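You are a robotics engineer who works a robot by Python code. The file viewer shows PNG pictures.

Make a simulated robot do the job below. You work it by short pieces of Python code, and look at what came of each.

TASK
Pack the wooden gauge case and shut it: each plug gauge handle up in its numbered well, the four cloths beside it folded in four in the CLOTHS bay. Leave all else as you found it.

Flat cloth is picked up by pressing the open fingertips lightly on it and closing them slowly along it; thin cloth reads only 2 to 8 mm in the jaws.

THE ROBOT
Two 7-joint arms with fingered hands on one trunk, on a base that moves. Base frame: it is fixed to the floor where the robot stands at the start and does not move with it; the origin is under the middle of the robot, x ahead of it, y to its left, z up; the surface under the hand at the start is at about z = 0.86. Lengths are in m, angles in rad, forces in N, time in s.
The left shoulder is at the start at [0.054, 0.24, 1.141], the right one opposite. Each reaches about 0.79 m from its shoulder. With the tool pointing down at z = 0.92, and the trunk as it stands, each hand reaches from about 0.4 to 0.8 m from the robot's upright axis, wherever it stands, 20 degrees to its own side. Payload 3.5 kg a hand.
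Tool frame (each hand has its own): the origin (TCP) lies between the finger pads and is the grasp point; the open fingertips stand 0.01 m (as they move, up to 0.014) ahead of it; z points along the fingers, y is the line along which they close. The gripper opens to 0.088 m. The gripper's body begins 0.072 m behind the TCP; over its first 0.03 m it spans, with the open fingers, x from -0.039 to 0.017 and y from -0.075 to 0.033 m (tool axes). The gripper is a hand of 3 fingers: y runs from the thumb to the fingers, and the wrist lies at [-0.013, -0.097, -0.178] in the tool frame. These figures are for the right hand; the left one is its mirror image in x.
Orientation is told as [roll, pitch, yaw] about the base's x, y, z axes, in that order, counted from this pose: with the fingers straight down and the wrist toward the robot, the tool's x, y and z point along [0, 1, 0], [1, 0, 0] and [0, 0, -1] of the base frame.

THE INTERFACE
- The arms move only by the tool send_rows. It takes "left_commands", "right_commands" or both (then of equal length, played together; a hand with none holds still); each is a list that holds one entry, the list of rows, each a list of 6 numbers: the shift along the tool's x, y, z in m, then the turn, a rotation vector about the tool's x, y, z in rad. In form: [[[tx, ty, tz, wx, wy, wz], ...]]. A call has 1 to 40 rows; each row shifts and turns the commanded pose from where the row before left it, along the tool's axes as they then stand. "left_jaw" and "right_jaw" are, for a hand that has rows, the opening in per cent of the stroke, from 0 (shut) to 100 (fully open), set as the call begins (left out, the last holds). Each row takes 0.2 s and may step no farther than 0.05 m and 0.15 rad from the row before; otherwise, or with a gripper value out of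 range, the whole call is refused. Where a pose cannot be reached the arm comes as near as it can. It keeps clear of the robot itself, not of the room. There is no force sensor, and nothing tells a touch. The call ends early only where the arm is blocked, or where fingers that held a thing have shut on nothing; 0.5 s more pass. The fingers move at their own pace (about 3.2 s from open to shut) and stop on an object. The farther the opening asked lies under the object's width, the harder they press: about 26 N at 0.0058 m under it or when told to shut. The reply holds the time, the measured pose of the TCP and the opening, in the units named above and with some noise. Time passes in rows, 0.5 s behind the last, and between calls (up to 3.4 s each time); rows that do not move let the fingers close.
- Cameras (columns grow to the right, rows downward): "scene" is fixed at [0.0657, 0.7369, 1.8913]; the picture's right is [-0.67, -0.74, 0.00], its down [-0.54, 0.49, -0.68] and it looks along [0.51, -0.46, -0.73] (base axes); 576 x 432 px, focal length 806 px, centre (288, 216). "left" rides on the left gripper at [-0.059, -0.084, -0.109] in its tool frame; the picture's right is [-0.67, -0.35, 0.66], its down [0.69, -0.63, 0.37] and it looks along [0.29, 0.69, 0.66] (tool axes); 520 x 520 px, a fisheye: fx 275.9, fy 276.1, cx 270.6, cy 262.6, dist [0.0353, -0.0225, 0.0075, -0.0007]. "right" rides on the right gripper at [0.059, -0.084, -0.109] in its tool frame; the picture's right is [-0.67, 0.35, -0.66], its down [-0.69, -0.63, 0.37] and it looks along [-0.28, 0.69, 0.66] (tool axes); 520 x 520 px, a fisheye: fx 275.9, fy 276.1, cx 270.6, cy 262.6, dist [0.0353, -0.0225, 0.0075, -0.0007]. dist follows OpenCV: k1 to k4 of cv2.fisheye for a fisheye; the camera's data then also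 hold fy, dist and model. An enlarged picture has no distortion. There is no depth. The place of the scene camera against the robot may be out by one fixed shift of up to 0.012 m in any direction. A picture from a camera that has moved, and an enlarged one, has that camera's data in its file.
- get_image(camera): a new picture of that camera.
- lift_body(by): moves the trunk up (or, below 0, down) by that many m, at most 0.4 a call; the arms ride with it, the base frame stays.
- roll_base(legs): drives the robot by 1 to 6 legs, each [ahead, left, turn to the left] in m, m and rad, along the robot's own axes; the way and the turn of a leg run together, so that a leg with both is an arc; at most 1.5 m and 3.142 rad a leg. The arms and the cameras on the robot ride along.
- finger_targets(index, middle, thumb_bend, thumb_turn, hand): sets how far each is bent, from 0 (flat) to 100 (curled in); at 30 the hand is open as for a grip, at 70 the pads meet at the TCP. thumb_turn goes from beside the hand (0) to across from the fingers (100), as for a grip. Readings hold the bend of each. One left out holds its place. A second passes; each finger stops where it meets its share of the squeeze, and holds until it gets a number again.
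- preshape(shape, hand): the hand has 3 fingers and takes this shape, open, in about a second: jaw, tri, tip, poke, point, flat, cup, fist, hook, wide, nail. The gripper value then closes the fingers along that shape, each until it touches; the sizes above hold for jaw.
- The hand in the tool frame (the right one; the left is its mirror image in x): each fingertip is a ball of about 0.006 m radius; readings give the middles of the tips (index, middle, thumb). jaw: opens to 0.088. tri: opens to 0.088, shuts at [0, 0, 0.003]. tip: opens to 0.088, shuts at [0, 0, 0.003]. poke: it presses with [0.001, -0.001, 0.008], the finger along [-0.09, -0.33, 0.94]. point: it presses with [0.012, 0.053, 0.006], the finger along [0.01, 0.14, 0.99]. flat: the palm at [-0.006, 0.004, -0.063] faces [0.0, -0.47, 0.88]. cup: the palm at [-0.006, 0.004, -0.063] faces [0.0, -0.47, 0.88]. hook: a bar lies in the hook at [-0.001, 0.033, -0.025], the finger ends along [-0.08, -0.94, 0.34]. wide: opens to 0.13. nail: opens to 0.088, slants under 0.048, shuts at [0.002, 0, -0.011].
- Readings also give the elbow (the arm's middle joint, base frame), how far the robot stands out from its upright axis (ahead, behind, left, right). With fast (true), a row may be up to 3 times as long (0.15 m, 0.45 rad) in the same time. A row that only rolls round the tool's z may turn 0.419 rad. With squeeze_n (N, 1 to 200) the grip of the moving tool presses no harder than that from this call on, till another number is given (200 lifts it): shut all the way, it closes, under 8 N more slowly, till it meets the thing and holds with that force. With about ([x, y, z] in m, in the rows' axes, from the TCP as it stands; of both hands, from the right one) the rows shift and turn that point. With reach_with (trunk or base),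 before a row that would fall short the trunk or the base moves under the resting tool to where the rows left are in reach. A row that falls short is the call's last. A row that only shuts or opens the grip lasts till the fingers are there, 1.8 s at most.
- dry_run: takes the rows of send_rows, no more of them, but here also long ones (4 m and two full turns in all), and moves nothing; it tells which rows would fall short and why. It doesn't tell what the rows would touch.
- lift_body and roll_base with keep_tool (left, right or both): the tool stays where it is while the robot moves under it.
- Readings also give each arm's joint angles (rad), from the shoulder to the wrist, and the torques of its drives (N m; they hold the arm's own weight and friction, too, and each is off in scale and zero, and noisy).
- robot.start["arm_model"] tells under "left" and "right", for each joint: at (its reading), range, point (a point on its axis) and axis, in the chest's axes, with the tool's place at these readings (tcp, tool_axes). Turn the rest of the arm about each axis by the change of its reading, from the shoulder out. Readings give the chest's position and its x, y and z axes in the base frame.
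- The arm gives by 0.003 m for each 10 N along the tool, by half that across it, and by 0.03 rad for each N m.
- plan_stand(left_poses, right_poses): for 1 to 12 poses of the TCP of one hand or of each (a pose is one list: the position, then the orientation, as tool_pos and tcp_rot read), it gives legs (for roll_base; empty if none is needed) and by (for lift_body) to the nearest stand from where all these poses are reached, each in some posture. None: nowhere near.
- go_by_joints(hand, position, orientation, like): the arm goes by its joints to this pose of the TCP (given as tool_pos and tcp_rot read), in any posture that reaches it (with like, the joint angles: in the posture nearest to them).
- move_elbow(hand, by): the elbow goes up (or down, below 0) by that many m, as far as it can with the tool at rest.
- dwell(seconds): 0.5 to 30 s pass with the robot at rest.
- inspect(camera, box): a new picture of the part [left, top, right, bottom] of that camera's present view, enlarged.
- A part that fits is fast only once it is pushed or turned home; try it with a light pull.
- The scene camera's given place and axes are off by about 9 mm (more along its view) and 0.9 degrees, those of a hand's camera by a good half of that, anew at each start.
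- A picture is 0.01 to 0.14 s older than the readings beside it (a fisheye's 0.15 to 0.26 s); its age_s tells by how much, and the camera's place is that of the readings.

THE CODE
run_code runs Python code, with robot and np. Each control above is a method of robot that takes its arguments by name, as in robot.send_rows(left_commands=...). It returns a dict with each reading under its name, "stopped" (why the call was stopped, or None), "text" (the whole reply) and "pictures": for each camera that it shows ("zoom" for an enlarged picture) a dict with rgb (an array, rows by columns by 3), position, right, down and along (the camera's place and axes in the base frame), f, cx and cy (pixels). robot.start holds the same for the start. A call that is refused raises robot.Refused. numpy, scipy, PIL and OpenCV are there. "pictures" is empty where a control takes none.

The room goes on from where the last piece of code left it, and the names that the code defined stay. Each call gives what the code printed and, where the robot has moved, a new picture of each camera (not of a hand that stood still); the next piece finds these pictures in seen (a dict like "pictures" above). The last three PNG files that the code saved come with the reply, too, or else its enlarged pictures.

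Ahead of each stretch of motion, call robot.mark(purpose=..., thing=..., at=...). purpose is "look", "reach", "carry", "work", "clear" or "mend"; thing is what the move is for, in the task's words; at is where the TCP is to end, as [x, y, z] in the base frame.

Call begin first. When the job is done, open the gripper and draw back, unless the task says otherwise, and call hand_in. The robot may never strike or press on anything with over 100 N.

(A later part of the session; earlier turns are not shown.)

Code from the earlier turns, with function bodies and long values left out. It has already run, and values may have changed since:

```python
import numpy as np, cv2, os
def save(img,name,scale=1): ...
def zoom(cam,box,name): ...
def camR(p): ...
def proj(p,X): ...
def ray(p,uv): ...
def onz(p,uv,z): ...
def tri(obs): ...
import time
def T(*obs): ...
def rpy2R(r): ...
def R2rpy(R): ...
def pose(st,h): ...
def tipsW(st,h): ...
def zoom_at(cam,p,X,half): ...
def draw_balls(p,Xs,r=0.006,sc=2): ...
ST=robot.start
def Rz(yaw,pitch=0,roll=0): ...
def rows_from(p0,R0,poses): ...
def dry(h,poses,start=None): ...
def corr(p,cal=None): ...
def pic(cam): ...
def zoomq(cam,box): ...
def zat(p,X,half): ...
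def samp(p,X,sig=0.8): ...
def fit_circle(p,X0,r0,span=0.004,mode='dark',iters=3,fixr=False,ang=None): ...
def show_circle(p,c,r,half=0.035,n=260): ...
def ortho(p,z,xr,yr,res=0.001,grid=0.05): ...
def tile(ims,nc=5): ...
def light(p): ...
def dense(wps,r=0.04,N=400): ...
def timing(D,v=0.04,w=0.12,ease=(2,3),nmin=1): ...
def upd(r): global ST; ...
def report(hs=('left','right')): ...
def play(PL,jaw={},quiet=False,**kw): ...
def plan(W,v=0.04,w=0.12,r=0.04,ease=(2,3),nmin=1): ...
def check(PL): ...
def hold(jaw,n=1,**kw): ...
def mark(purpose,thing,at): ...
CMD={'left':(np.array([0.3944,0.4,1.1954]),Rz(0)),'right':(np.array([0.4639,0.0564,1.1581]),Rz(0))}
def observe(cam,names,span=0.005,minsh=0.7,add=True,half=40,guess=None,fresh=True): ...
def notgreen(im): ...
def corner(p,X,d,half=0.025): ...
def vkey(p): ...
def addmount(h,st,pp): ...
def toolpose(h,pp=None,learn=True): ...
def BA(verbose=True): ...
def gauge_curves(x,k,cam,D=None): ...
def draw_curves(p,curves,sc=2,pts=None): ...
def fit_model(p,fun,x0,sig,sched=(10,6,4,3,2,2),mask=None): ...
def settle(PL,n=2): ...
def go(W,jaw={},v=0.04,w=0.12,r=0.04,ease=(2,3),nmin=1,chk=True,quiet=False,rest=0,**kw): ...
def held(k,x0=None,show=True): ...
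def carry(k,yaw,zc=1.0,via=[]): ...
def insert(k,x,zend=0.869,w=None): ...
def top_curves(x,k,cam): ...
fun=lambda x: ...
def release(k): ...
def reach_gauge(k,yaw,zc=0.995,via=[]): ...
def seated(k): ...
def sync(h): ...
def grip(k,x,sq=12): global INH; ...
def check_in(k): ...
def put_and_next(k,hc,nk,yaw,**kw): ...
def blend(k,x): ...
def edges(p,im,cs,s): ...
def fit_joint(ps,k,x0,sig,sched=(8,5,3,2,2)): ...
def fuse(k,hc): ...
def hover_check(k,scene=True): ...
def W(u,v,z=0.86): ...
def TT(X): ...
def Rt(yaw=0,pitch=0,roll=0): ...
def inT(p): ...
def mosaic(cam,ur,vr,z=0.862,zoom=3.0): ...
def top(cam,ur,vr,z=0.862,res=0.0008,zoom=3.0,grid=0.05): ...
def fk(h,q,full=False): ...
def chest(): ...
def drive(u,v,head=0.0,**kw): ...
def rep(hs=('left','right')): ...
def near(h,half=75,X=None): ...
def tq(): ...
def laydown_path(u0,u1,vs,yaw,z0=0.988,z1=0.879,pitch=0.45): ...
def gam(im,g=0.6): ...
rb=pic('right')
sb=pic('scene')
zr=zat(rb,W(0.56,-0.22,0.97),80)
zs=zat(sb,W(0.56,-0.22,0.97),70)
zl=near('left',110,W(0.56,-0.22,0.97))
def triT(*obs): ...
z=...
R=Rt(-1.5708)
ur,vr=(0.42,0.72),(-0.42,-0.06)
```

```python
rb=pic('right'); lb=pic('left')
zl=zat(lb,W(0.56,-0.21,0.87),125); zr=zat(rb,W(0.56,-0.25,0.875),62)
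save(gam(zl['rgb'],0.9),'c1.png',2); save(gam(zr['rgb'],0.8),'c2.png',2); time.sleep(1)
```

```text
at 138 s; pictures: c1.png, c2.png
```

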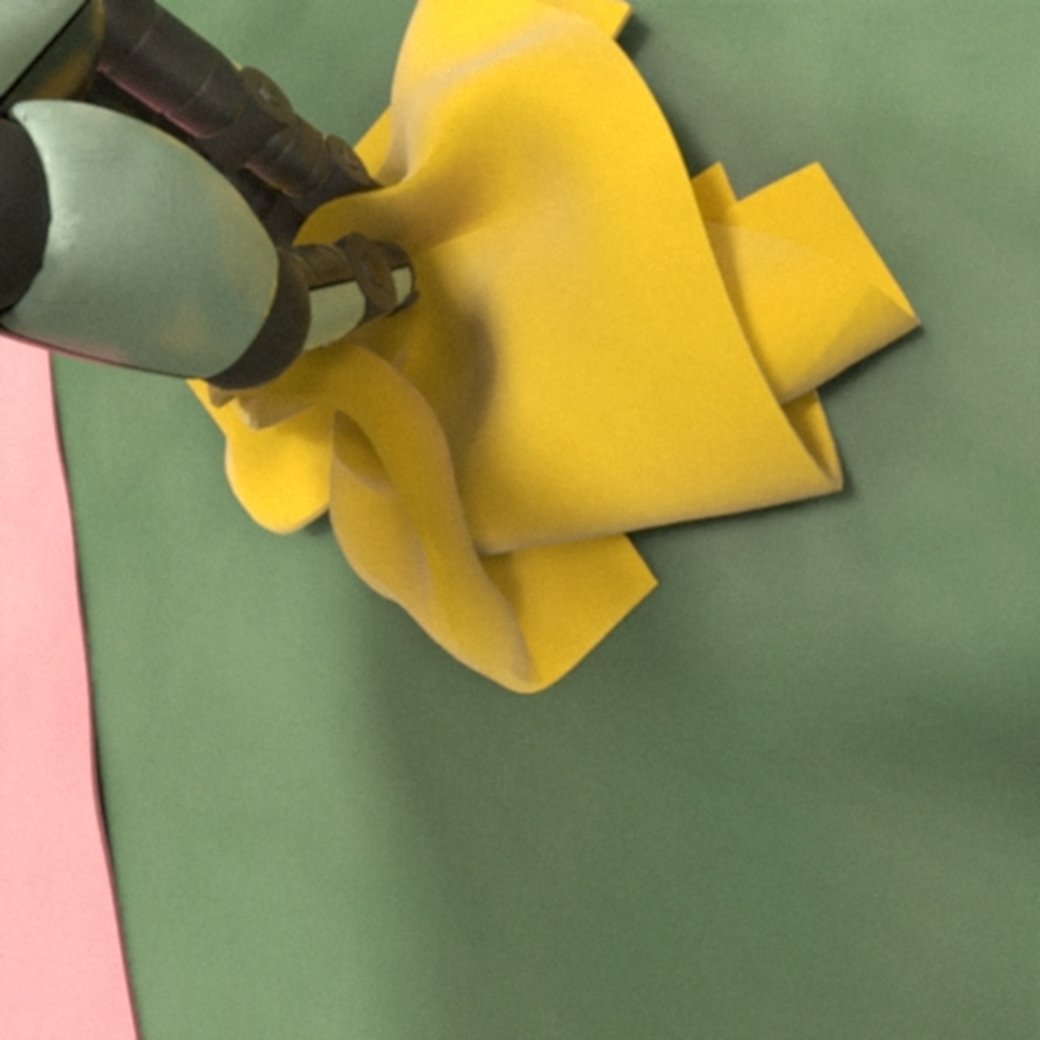

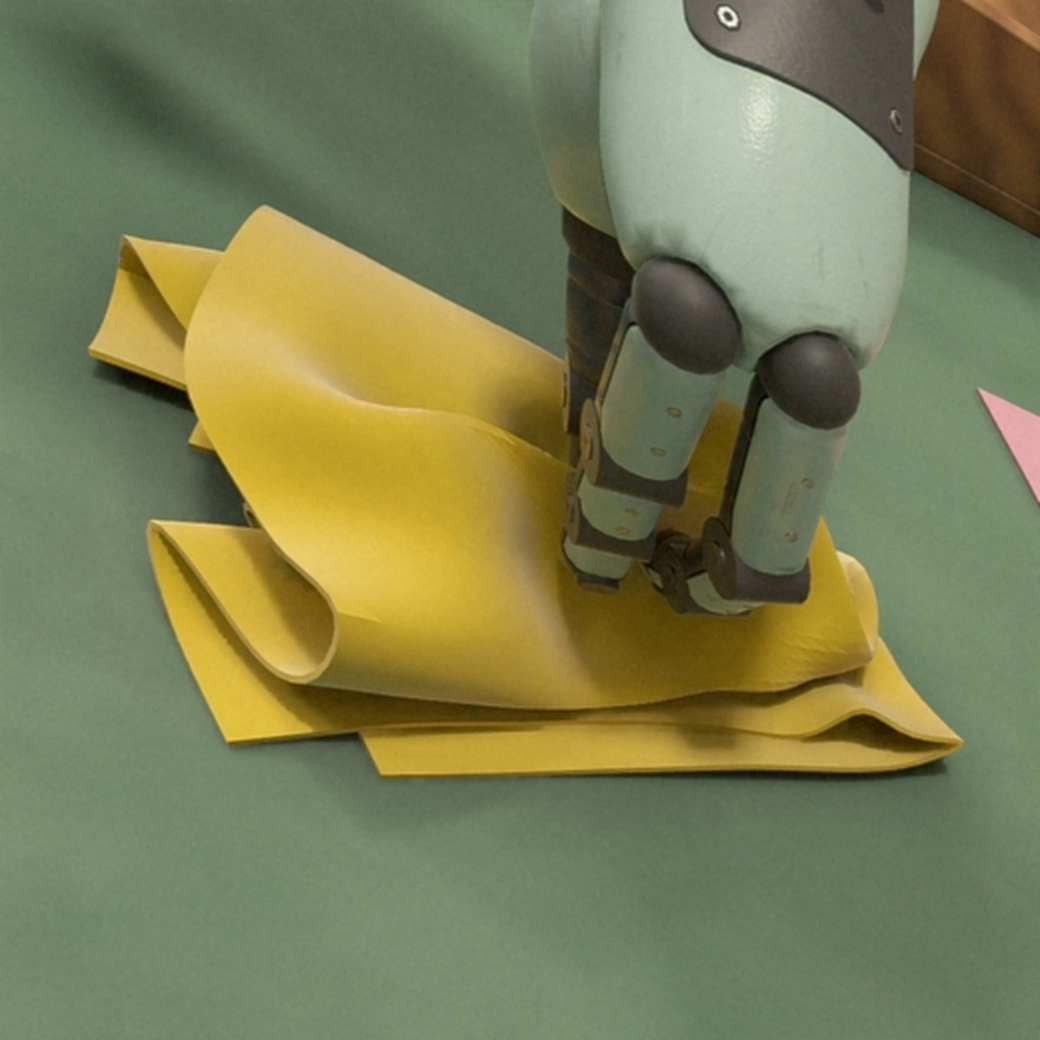

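```python
sync('left'); sync('right')
mark('mend','yellow cloth',W(0.625,-0.26,0.95))
hold({'left':35},1,quiet=True)
pL=CMD['left']; pR=CMD['right']
Wp={'left':[(pL[0]+[0,0,0.06],pL[1],0.03),(W(0.56,-0.06,0.97),Rt(-0.5))],'right':[(W(0.60,-0.34,1.0),Rt(0.3)),(W(0.625,-0.26,0.95),Rt(0.2))]}
go(Wp,jaw={'left':42,'right':42},rest=1,quiet=True); rep()
save(tile([top('left',ur,vr,res=0.0006),top('right',ur,vr,res=0.0006),top('scene',ur,vr,res=0.0006)]),'c1.png')
save(tile([gam(near('left',90,W(0.57,-0.22,0.87))['rgb'],0.8),gam(near('right',110,W(0.58,-0.22,0.87))['rgb'],0.8)]),'c2.png',1.7); time.sleep(1)
```

```text
left T [ 0.5602 -0.0614  0.9689] cmd [ 0.56 -0.06  0.97] rpy [-0.007  0.005 -0.503] open 0.0367 elbowT [0.31 0.16 0.98] q [0.712, 0.782, -0.188, 2.096, 1.6, -1.998, 0.963]
right T [ 0.6255 -0.2594  0.9498] cmd [ 0.625 -0.26   0.95 ] rpy [ 0.002 -0.002  0.199] open 0.0372 elbowT [ 0.44 -0.55  1.21] q [1.799, 0.661, -1.593, 1.672, -2.445, 1.276, -2.087]
at 143 s; pictures: scene, right, left, c1.png, c2.png
```

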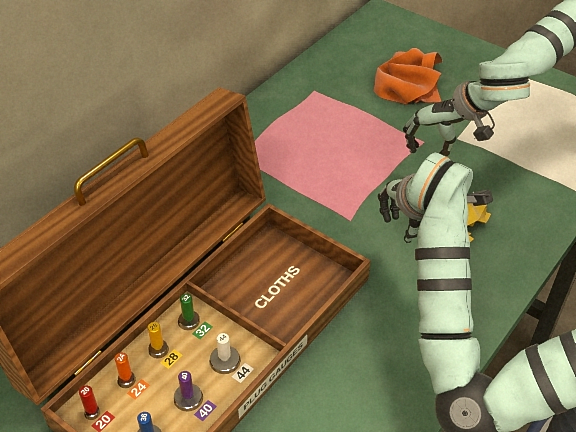

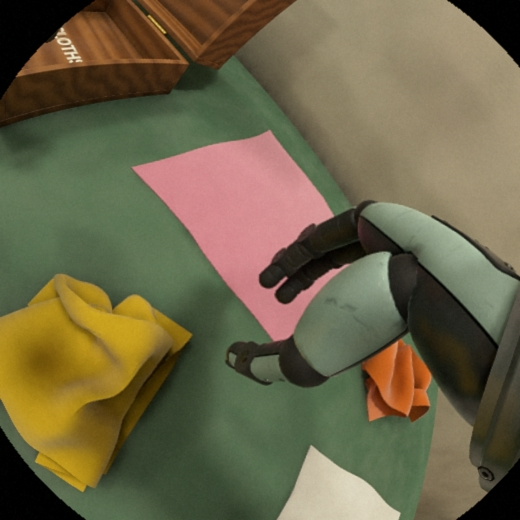

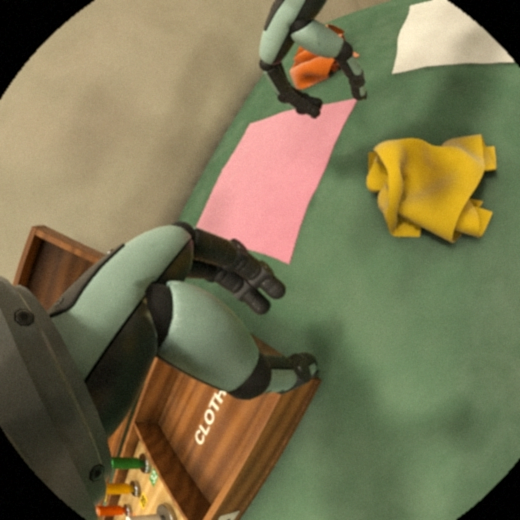

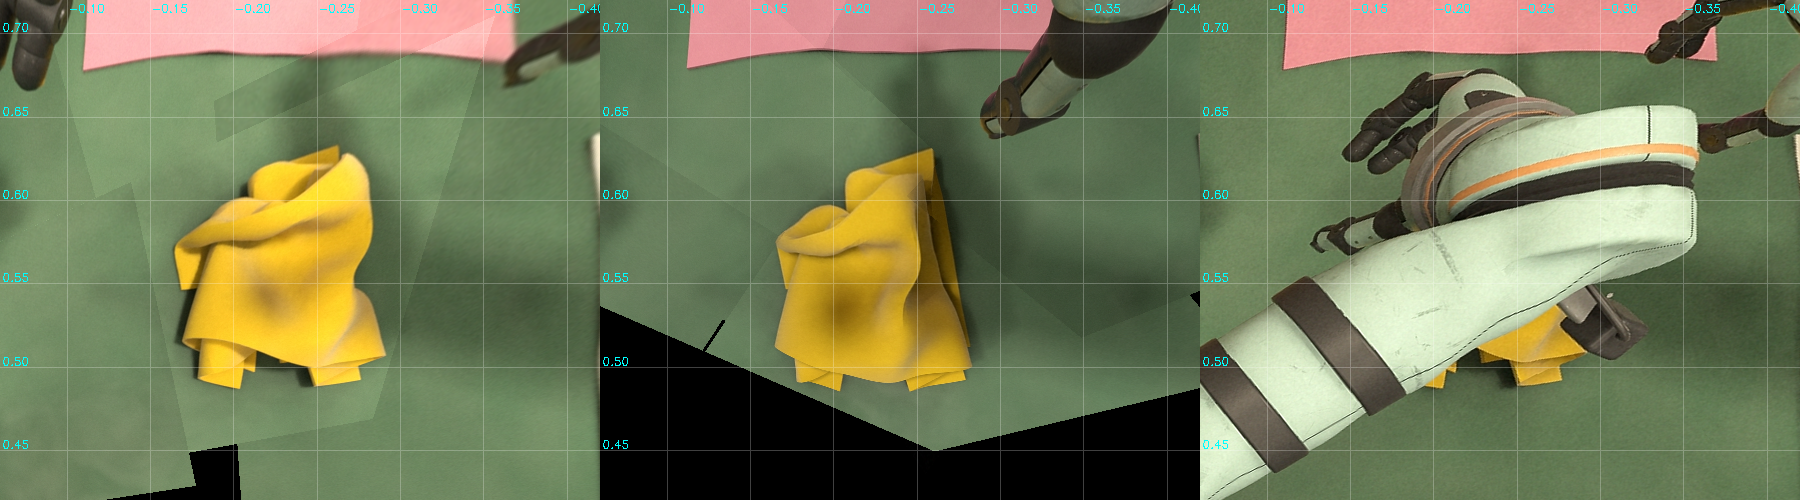

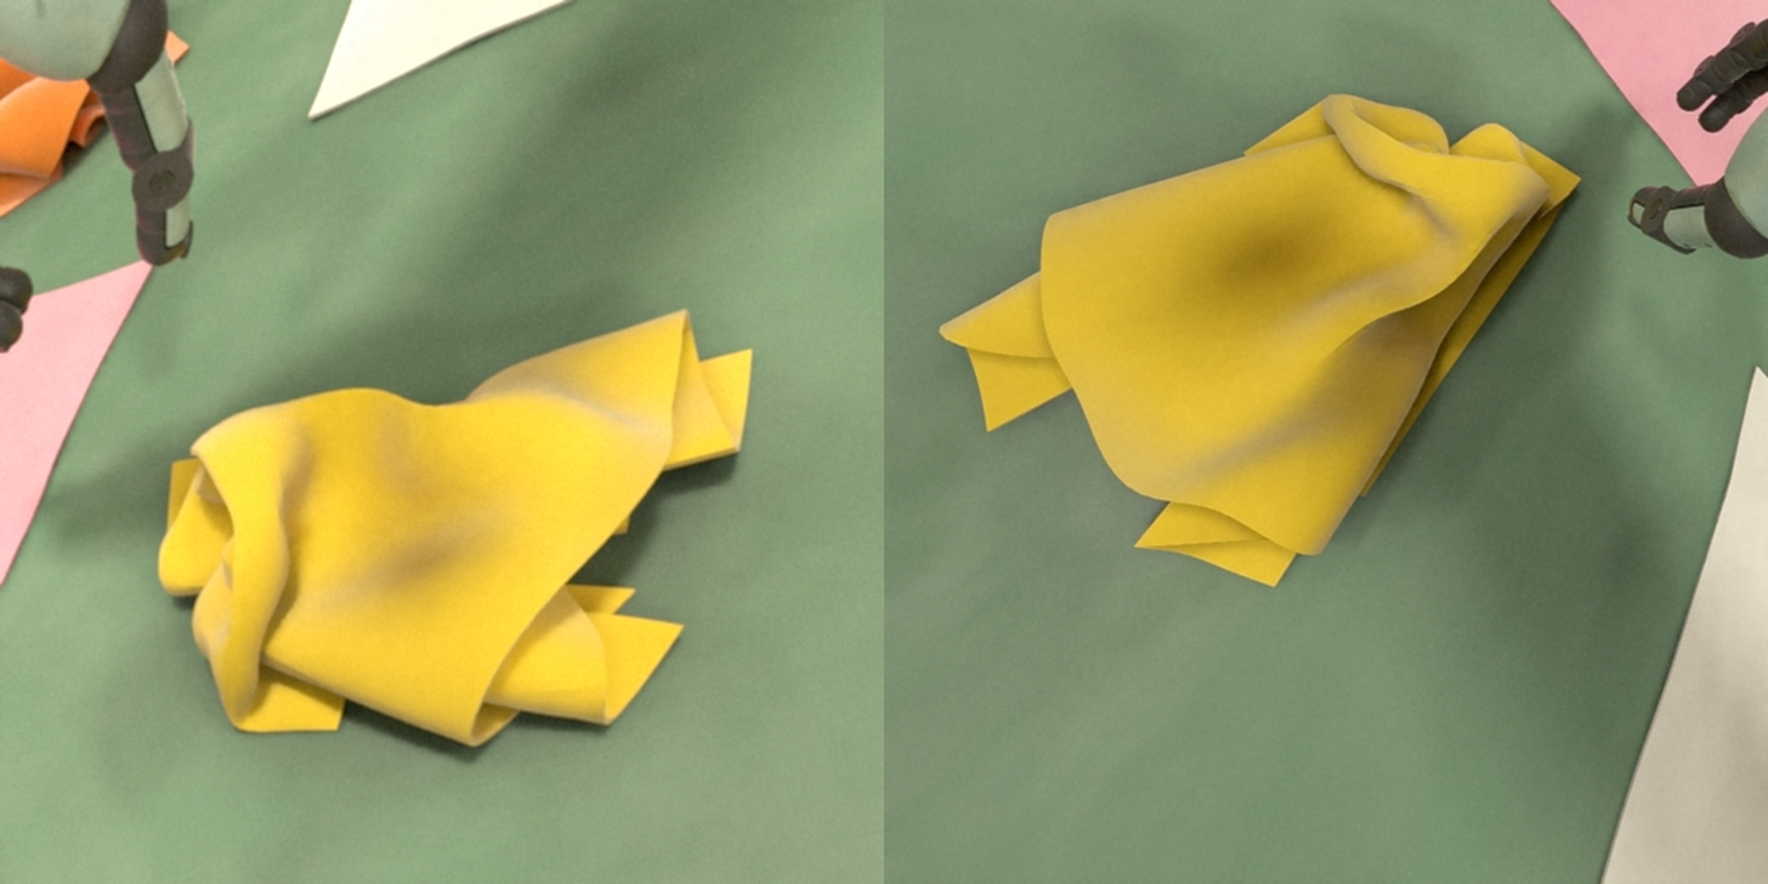

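```python
lb=pic('left'); rb=pic('right')
zl=zat(lb,W(0.58,-0.2,0.87),44); zr=zat(rb,W(0.58,-0.2,0.87),70)
save(tile([gam(zl['rgb'],0.9),gam(zr['rgb'],0.9)]),'c1.png',1.8)
ml=[inT(zl)]; mr=[inT(zr)]
ims=[]
for z in (0.865,0.875,0.885):
    ims+= [ortho(ml,z,(0.53,0.64),(-0.27,-0.15),0.0003,0.02)]
for z in (0.865,0.875,0.885):
    ims+= [ortho(mr,z,(0.53,0.64),(-0.27,-0.15),0.0003,0.02)]
save(tile(ims,3),'c2.png',1.3); time.sleep(1)
```

```text
at 143 s; pictures: c1.png, c2.png
```

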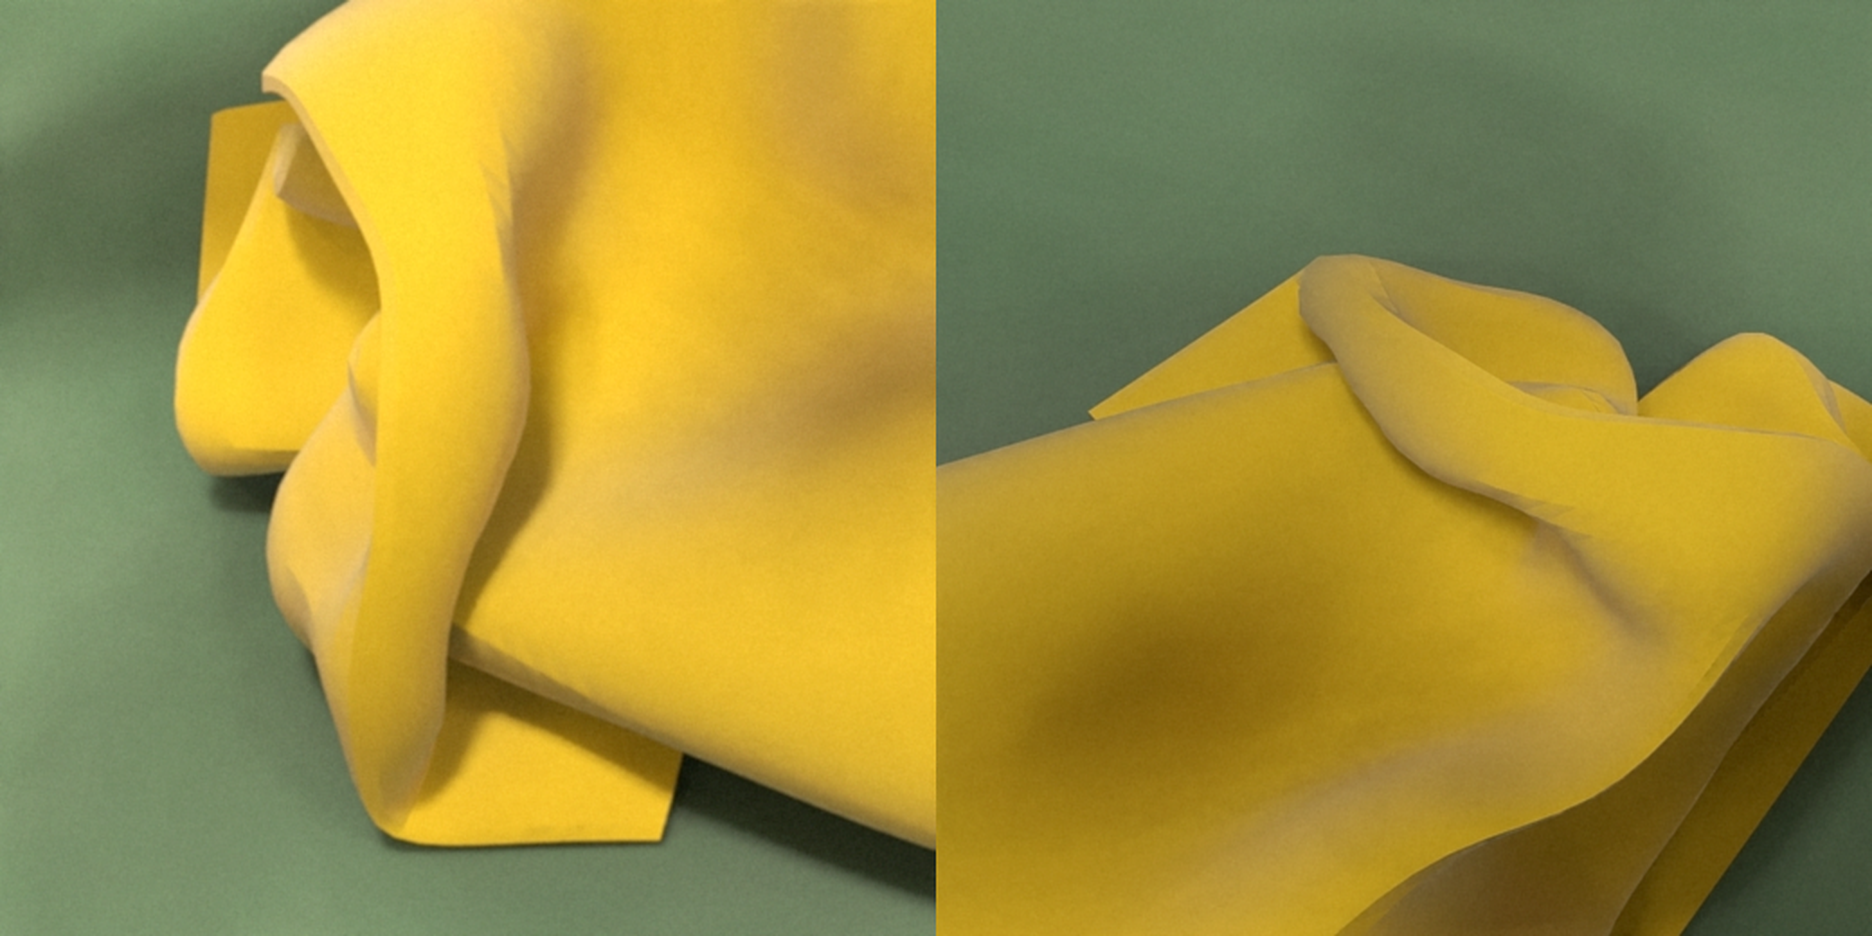

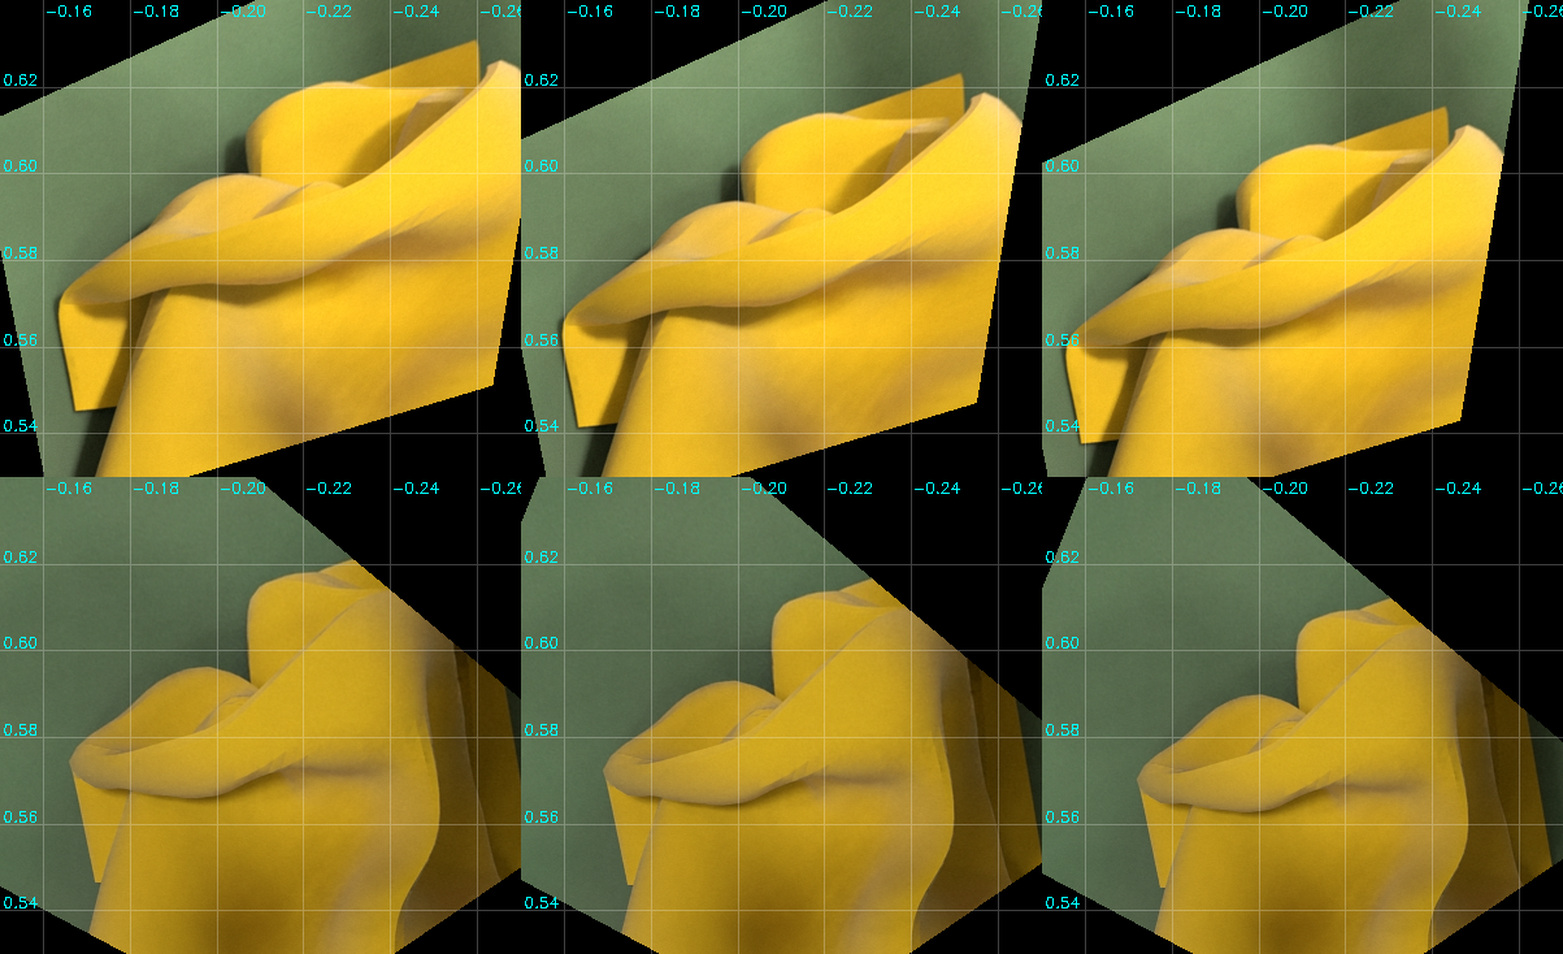

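```python
sync('left'); sync('right'); R=Rt(-0.05); p=W(0.572,-0.172,0.873)
mark('mend','yellow cloth',p)
go({'left':[(p+[0,0,0.05],R,0.03),(p,R)],'right':[(W(0.62,-0.32,0.95),Rt(0.3))]},jaw={'left':36},v=0.03,ease=(2,4),quiet=True)
hold({'left':0},7,squeeze_n=7,quiet=True); print(ST['left_fingertips'],TT(toolpose('left')[0]).round(4))
im1=near('left',110)['rgb']
mark('mend','yellow cloth',W(0.55,-0.085,0.925))
go({'left':[(W(0.57,-0.16,0.905),R),(W(0.55,-0.085,0.925),R)]},v=0.025,rest=1,squeeze_n=12,jaw={'left':0},quiet=True)
save(tile([top('left',ur,(-0.37,-0.01),res=0.0006),top('right',ur,(-0.37,-0.01),res=0.0006)]),'c1.png')
save(tile([im1,gam(near('left',130)['rgb'],0.8),gam(near('right',110,W(0.58,-0.2,0.87))['rgb'],0.8)]),'c2.png',1.2); time.sleep(1)
```

```text
[[-0.0061, 0.0027, 0.0022], [0.0075, 0.0017, 0.0048], [0.0002, -0.0111, 0.004]] [ 0.5723 -0.1727  0.8738]
at 150 s; pictures: scene, right, left, c1.png, c2.png
```

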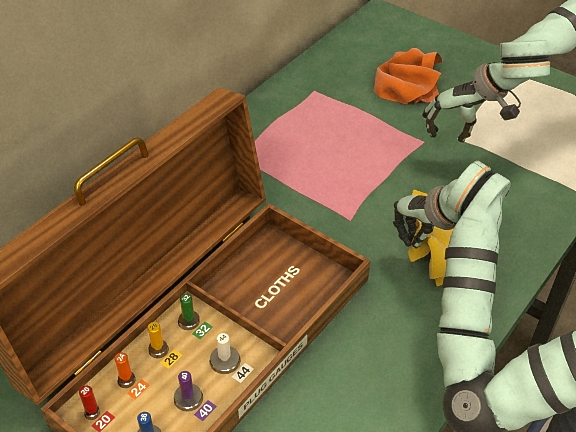

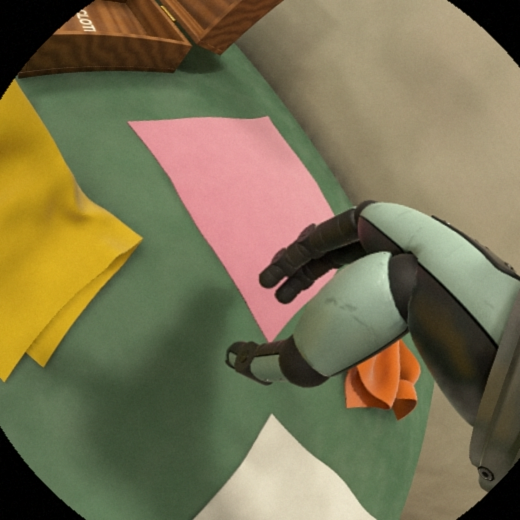

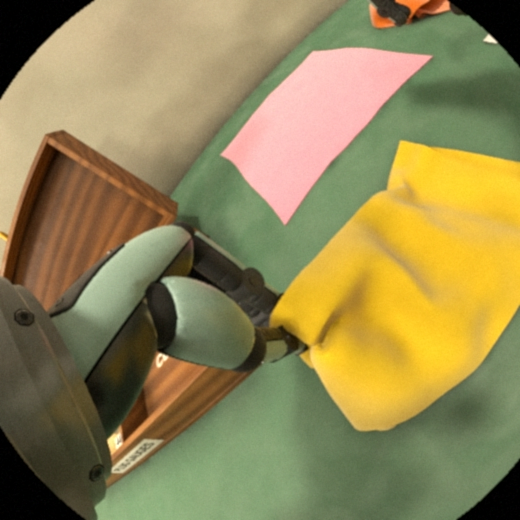

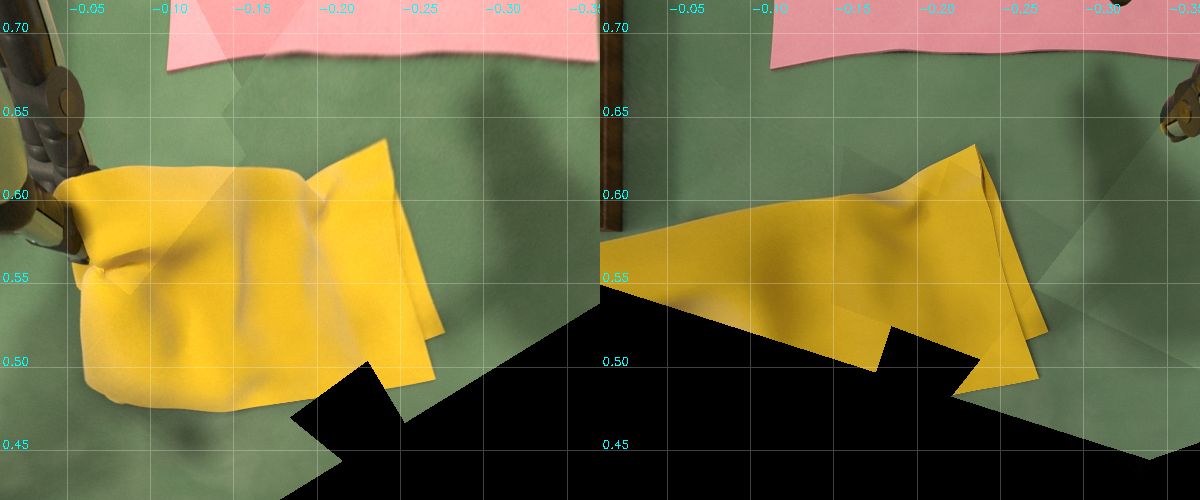

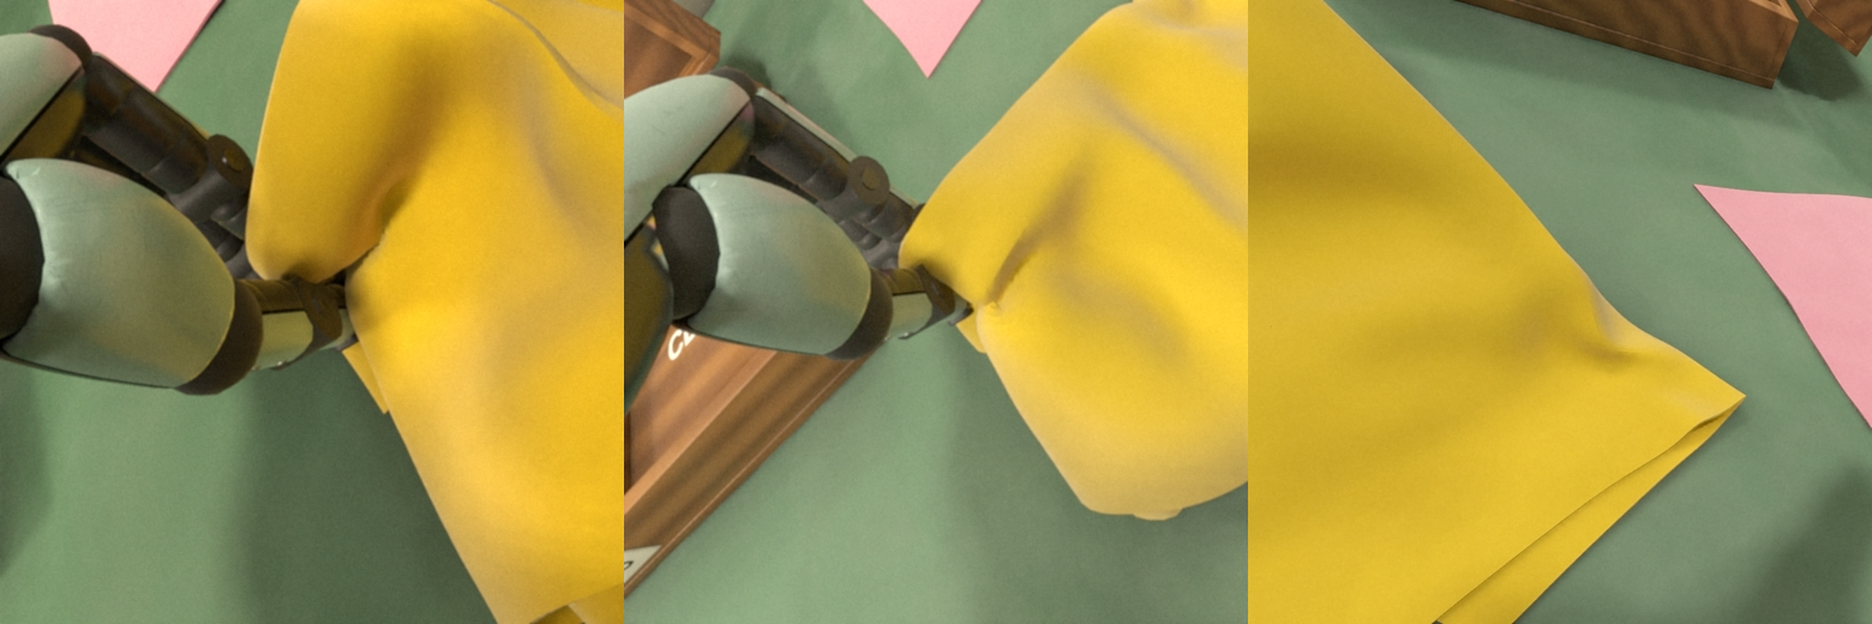

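```python
def cornerpinch(h,C,yaw,side,inb=0.027,lat=0.02,z=0.869):
    f=np.array([np.cos(yaw),np.sin(yaw)]); l=np.array([-f[1],f[0]]); c=np.array(C)+inb*f+side*lat*l
    return W(c[0],c[1],z),Rt(yaw)
sync('right'); p,R=cornerpinch('right',(0.492,-0.272),0.2,1)
mark('mend','yellow cloth',p)
go({'right':[(p+[0,0,0.045],R,0.03),(p,R)]},jaw={'right':37},v=0.03,ease=(2,4),rest=1,quiet=True)
print(TT(toolpose('right')[0]).round(4),TT(p).round(4),ST['right_opening']); im0=near('right',110)['rgb']
hold({'right':0},7,squeeze_n=7,quiet=True); print(ST['right_fingertips'],ST['left_fingertips'])
save(tile([im0,near('right',110)['rgb'],gam(near('left',80,p)['rgb'],0.8)]),'c2.png',1.2); time.sleep(1)
```

```text
[ 0.5145 -0.2461  0.8711] [ 0.5145 -0.247   0.869 ] 0.0331
[[0.0039, 0.0033, 0.0026], [-0.0097, 0.0016, 0.0032], [-0.0001, -0.0095, 0.0028]] [[-0.009, -0.0012, 0.0029], [0.0061, -0.0001, 0.0038], [-0.0004, -0.0094, 0.004]]
at 156 s; pictures: scene, right, c2.png
```

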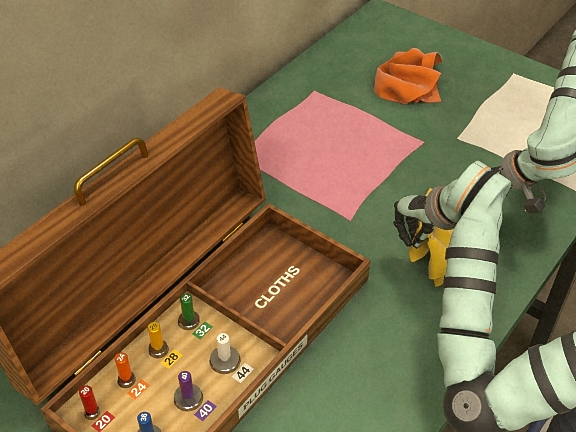

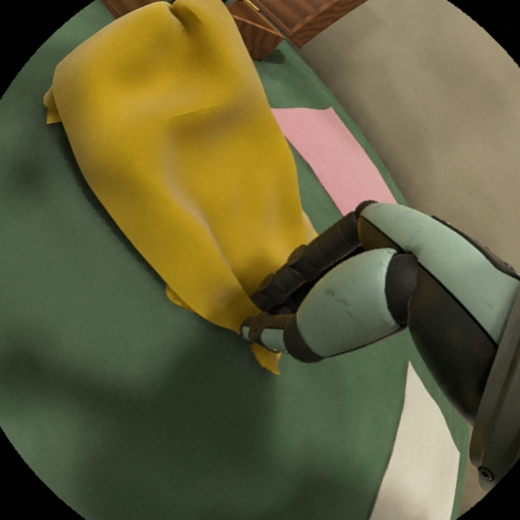

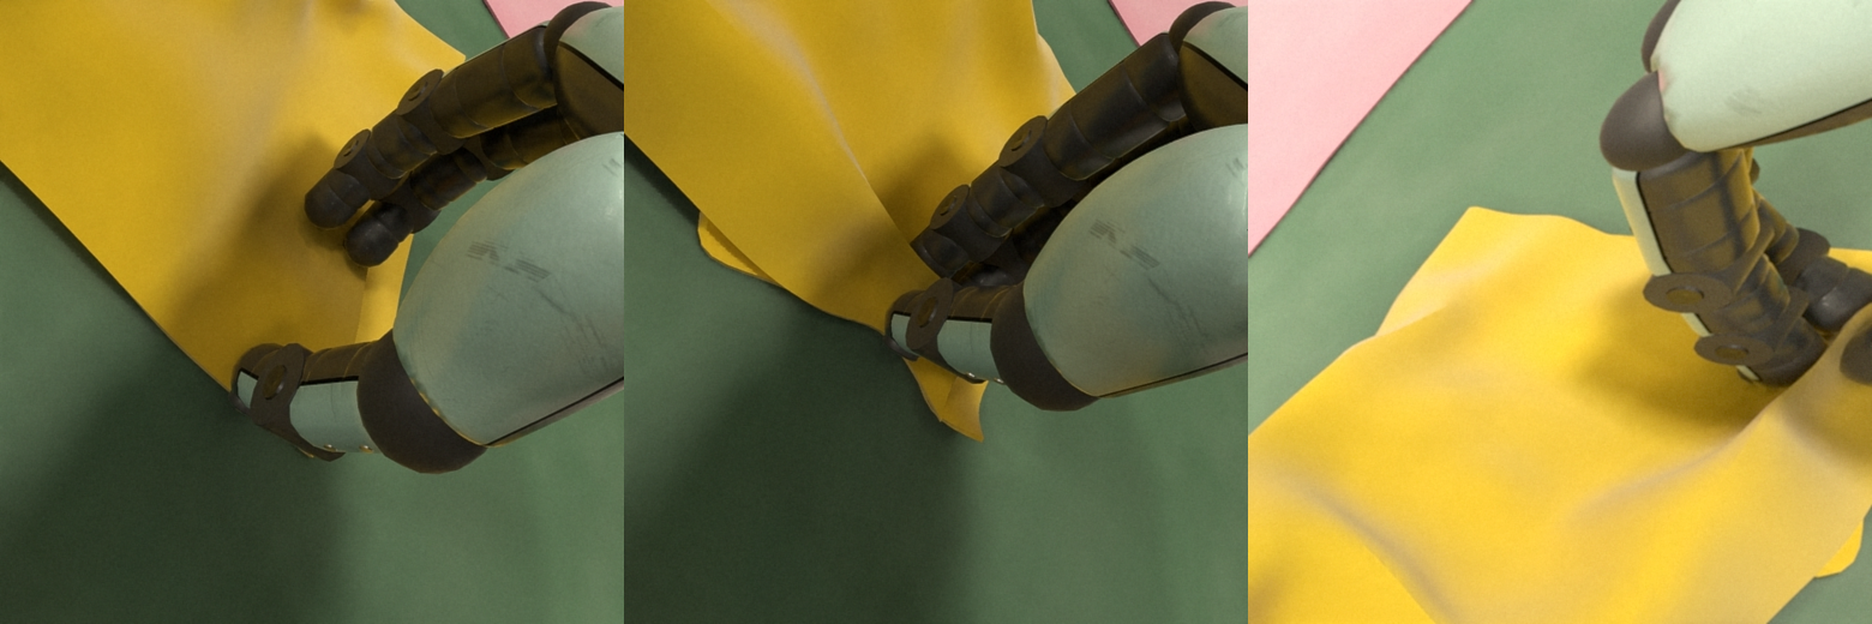

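```python
sync('right'); RL=CMD['left'][1]; RR=CMD['right'][1]
mark('mend','yellow cloth',W(0.51,-0.075,1.0))
go({'left':[(W(0.51,-0.075,1.0),RL)],'right':[(W(0.485,-0.25,0.905),RR)]},v=0.025,rest=1,squeeze_n=12,jaw={'left':0,'right':0},quiet=True)
save(tile([pic('left')['rgb'],pic('right')['rgb']]),'c2.png',1.6); time.sleep(1)
```

```text
at 158 s; pictures: scene, right, left, c2.png
```

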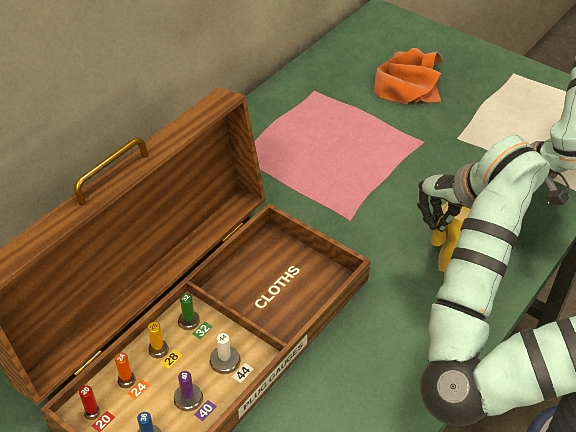

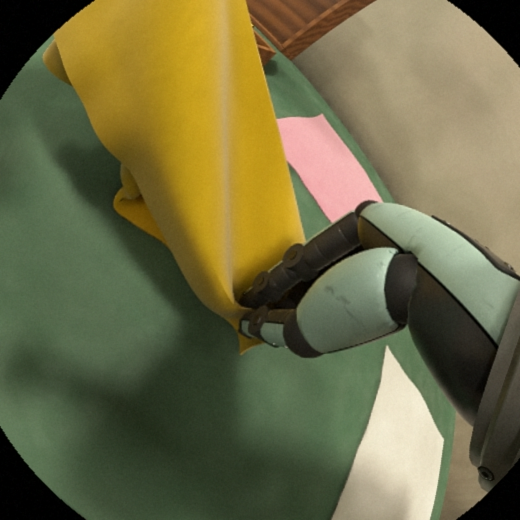

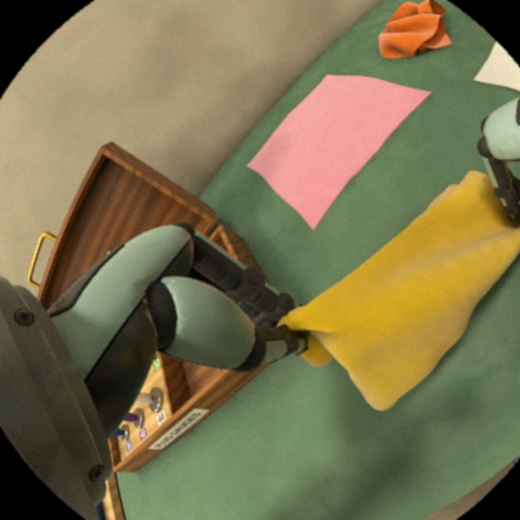

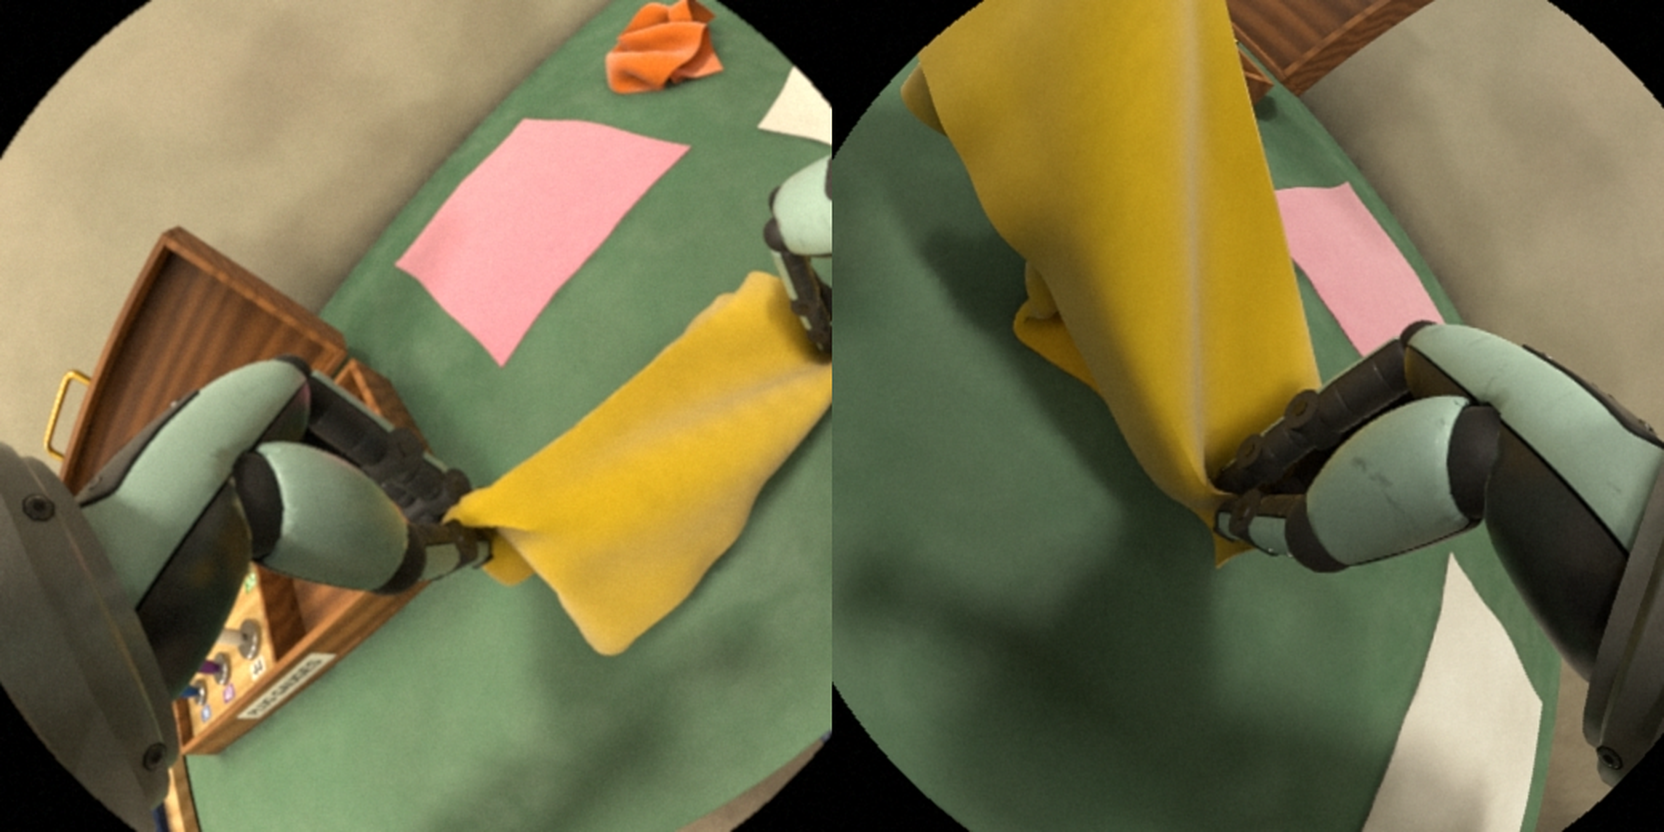

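```python
sb=pic('scene'); rb=pic('right')
save(tile([gam(zat(sb,W(0.5,-0.09,0.93),50)['rgb'],0.7),gam(zat(rb,W(0.48,-0.1,0.9),110)['rgb'],0.7)]),'c1.png',1.6); time.sleep(1)
```

```text
at 159 s; pictures: c1.png
```

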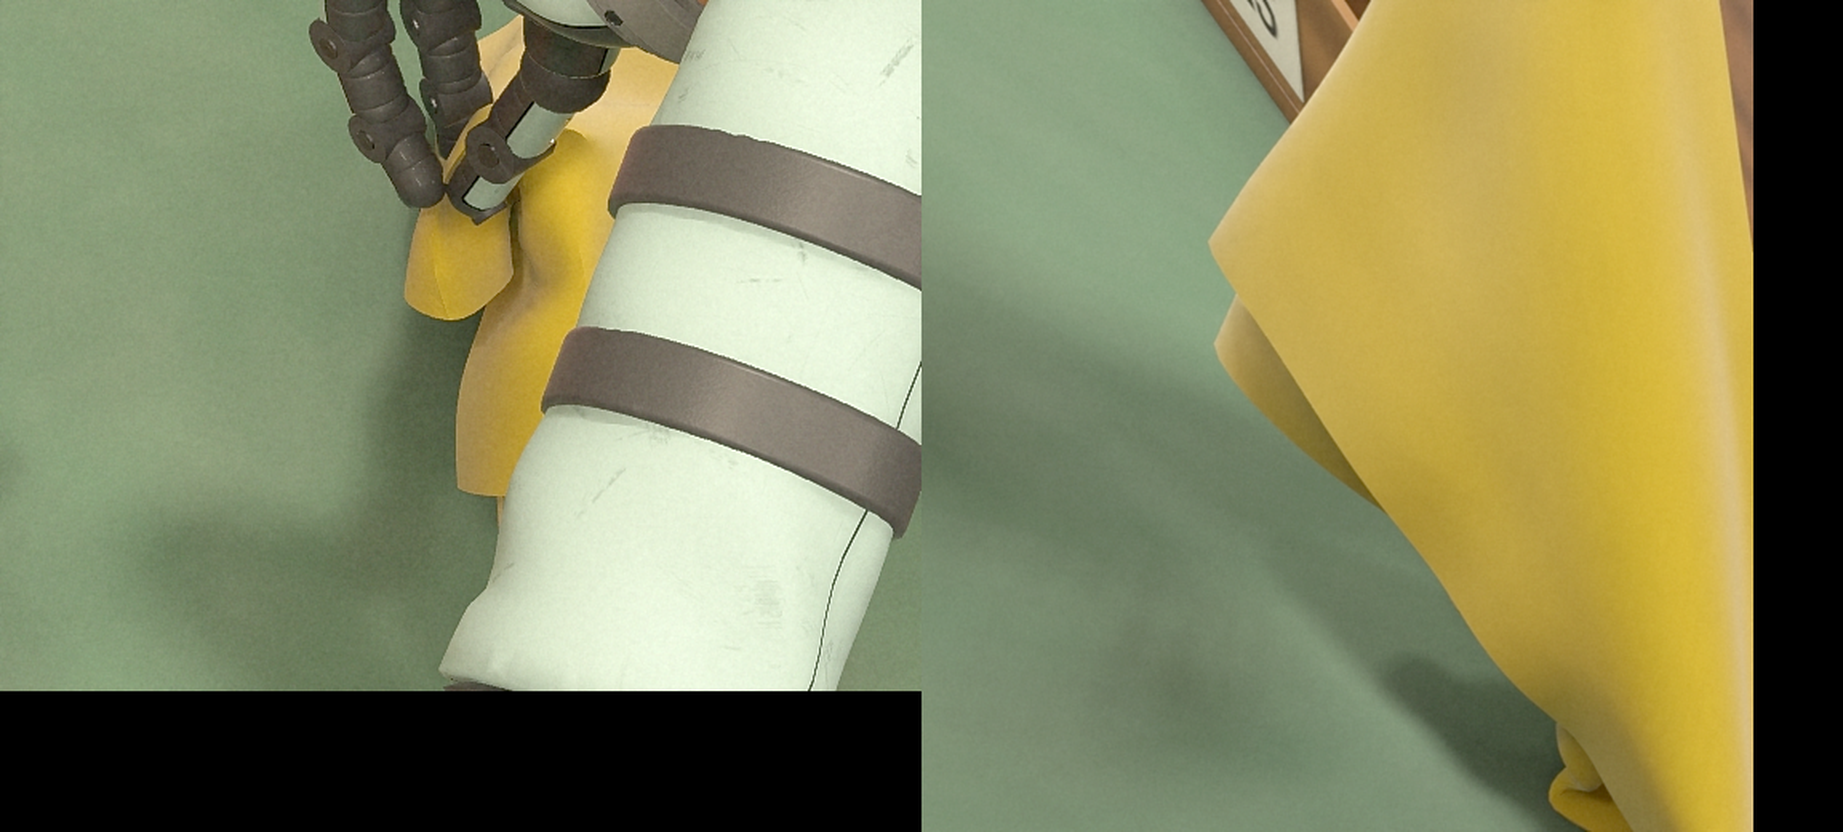

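```python
mark('mend','yellow cloth',W(0.53,-0.215,0.90))
go({'left':[(W(0.53,-0.215,0.905),RL)],'right':[(W(0.485,-0.395,0.905),RR)]},v=0.025,quiet=True)
hold({'left':40},1,quiet=True)
go({'left':[(W(0.53,-0.2,0.945),RL,0.02),(W(0.52,-0.09,0.97),Rt(-0.3))]},rest=1,quiet=True)
ur,vr=(0.36,0.70),(-0.45,-0.05)
save(tile([top('left',ur,vr,res=0.0006),top('right',ur,vr,res=0.0006)]),'c1.png')
save(tile([gam(near('left',110,W(0.5,-0.22,0.87))['rgb'],0.8),gam(near('right',110,W(0.5,-0.25,0.87))['rgb'],0.8)]),'c2.png',1.6); time.sleep(1)
```

```text
at 165 s; pictures: scene, right, left, c1.png, c2.png
```

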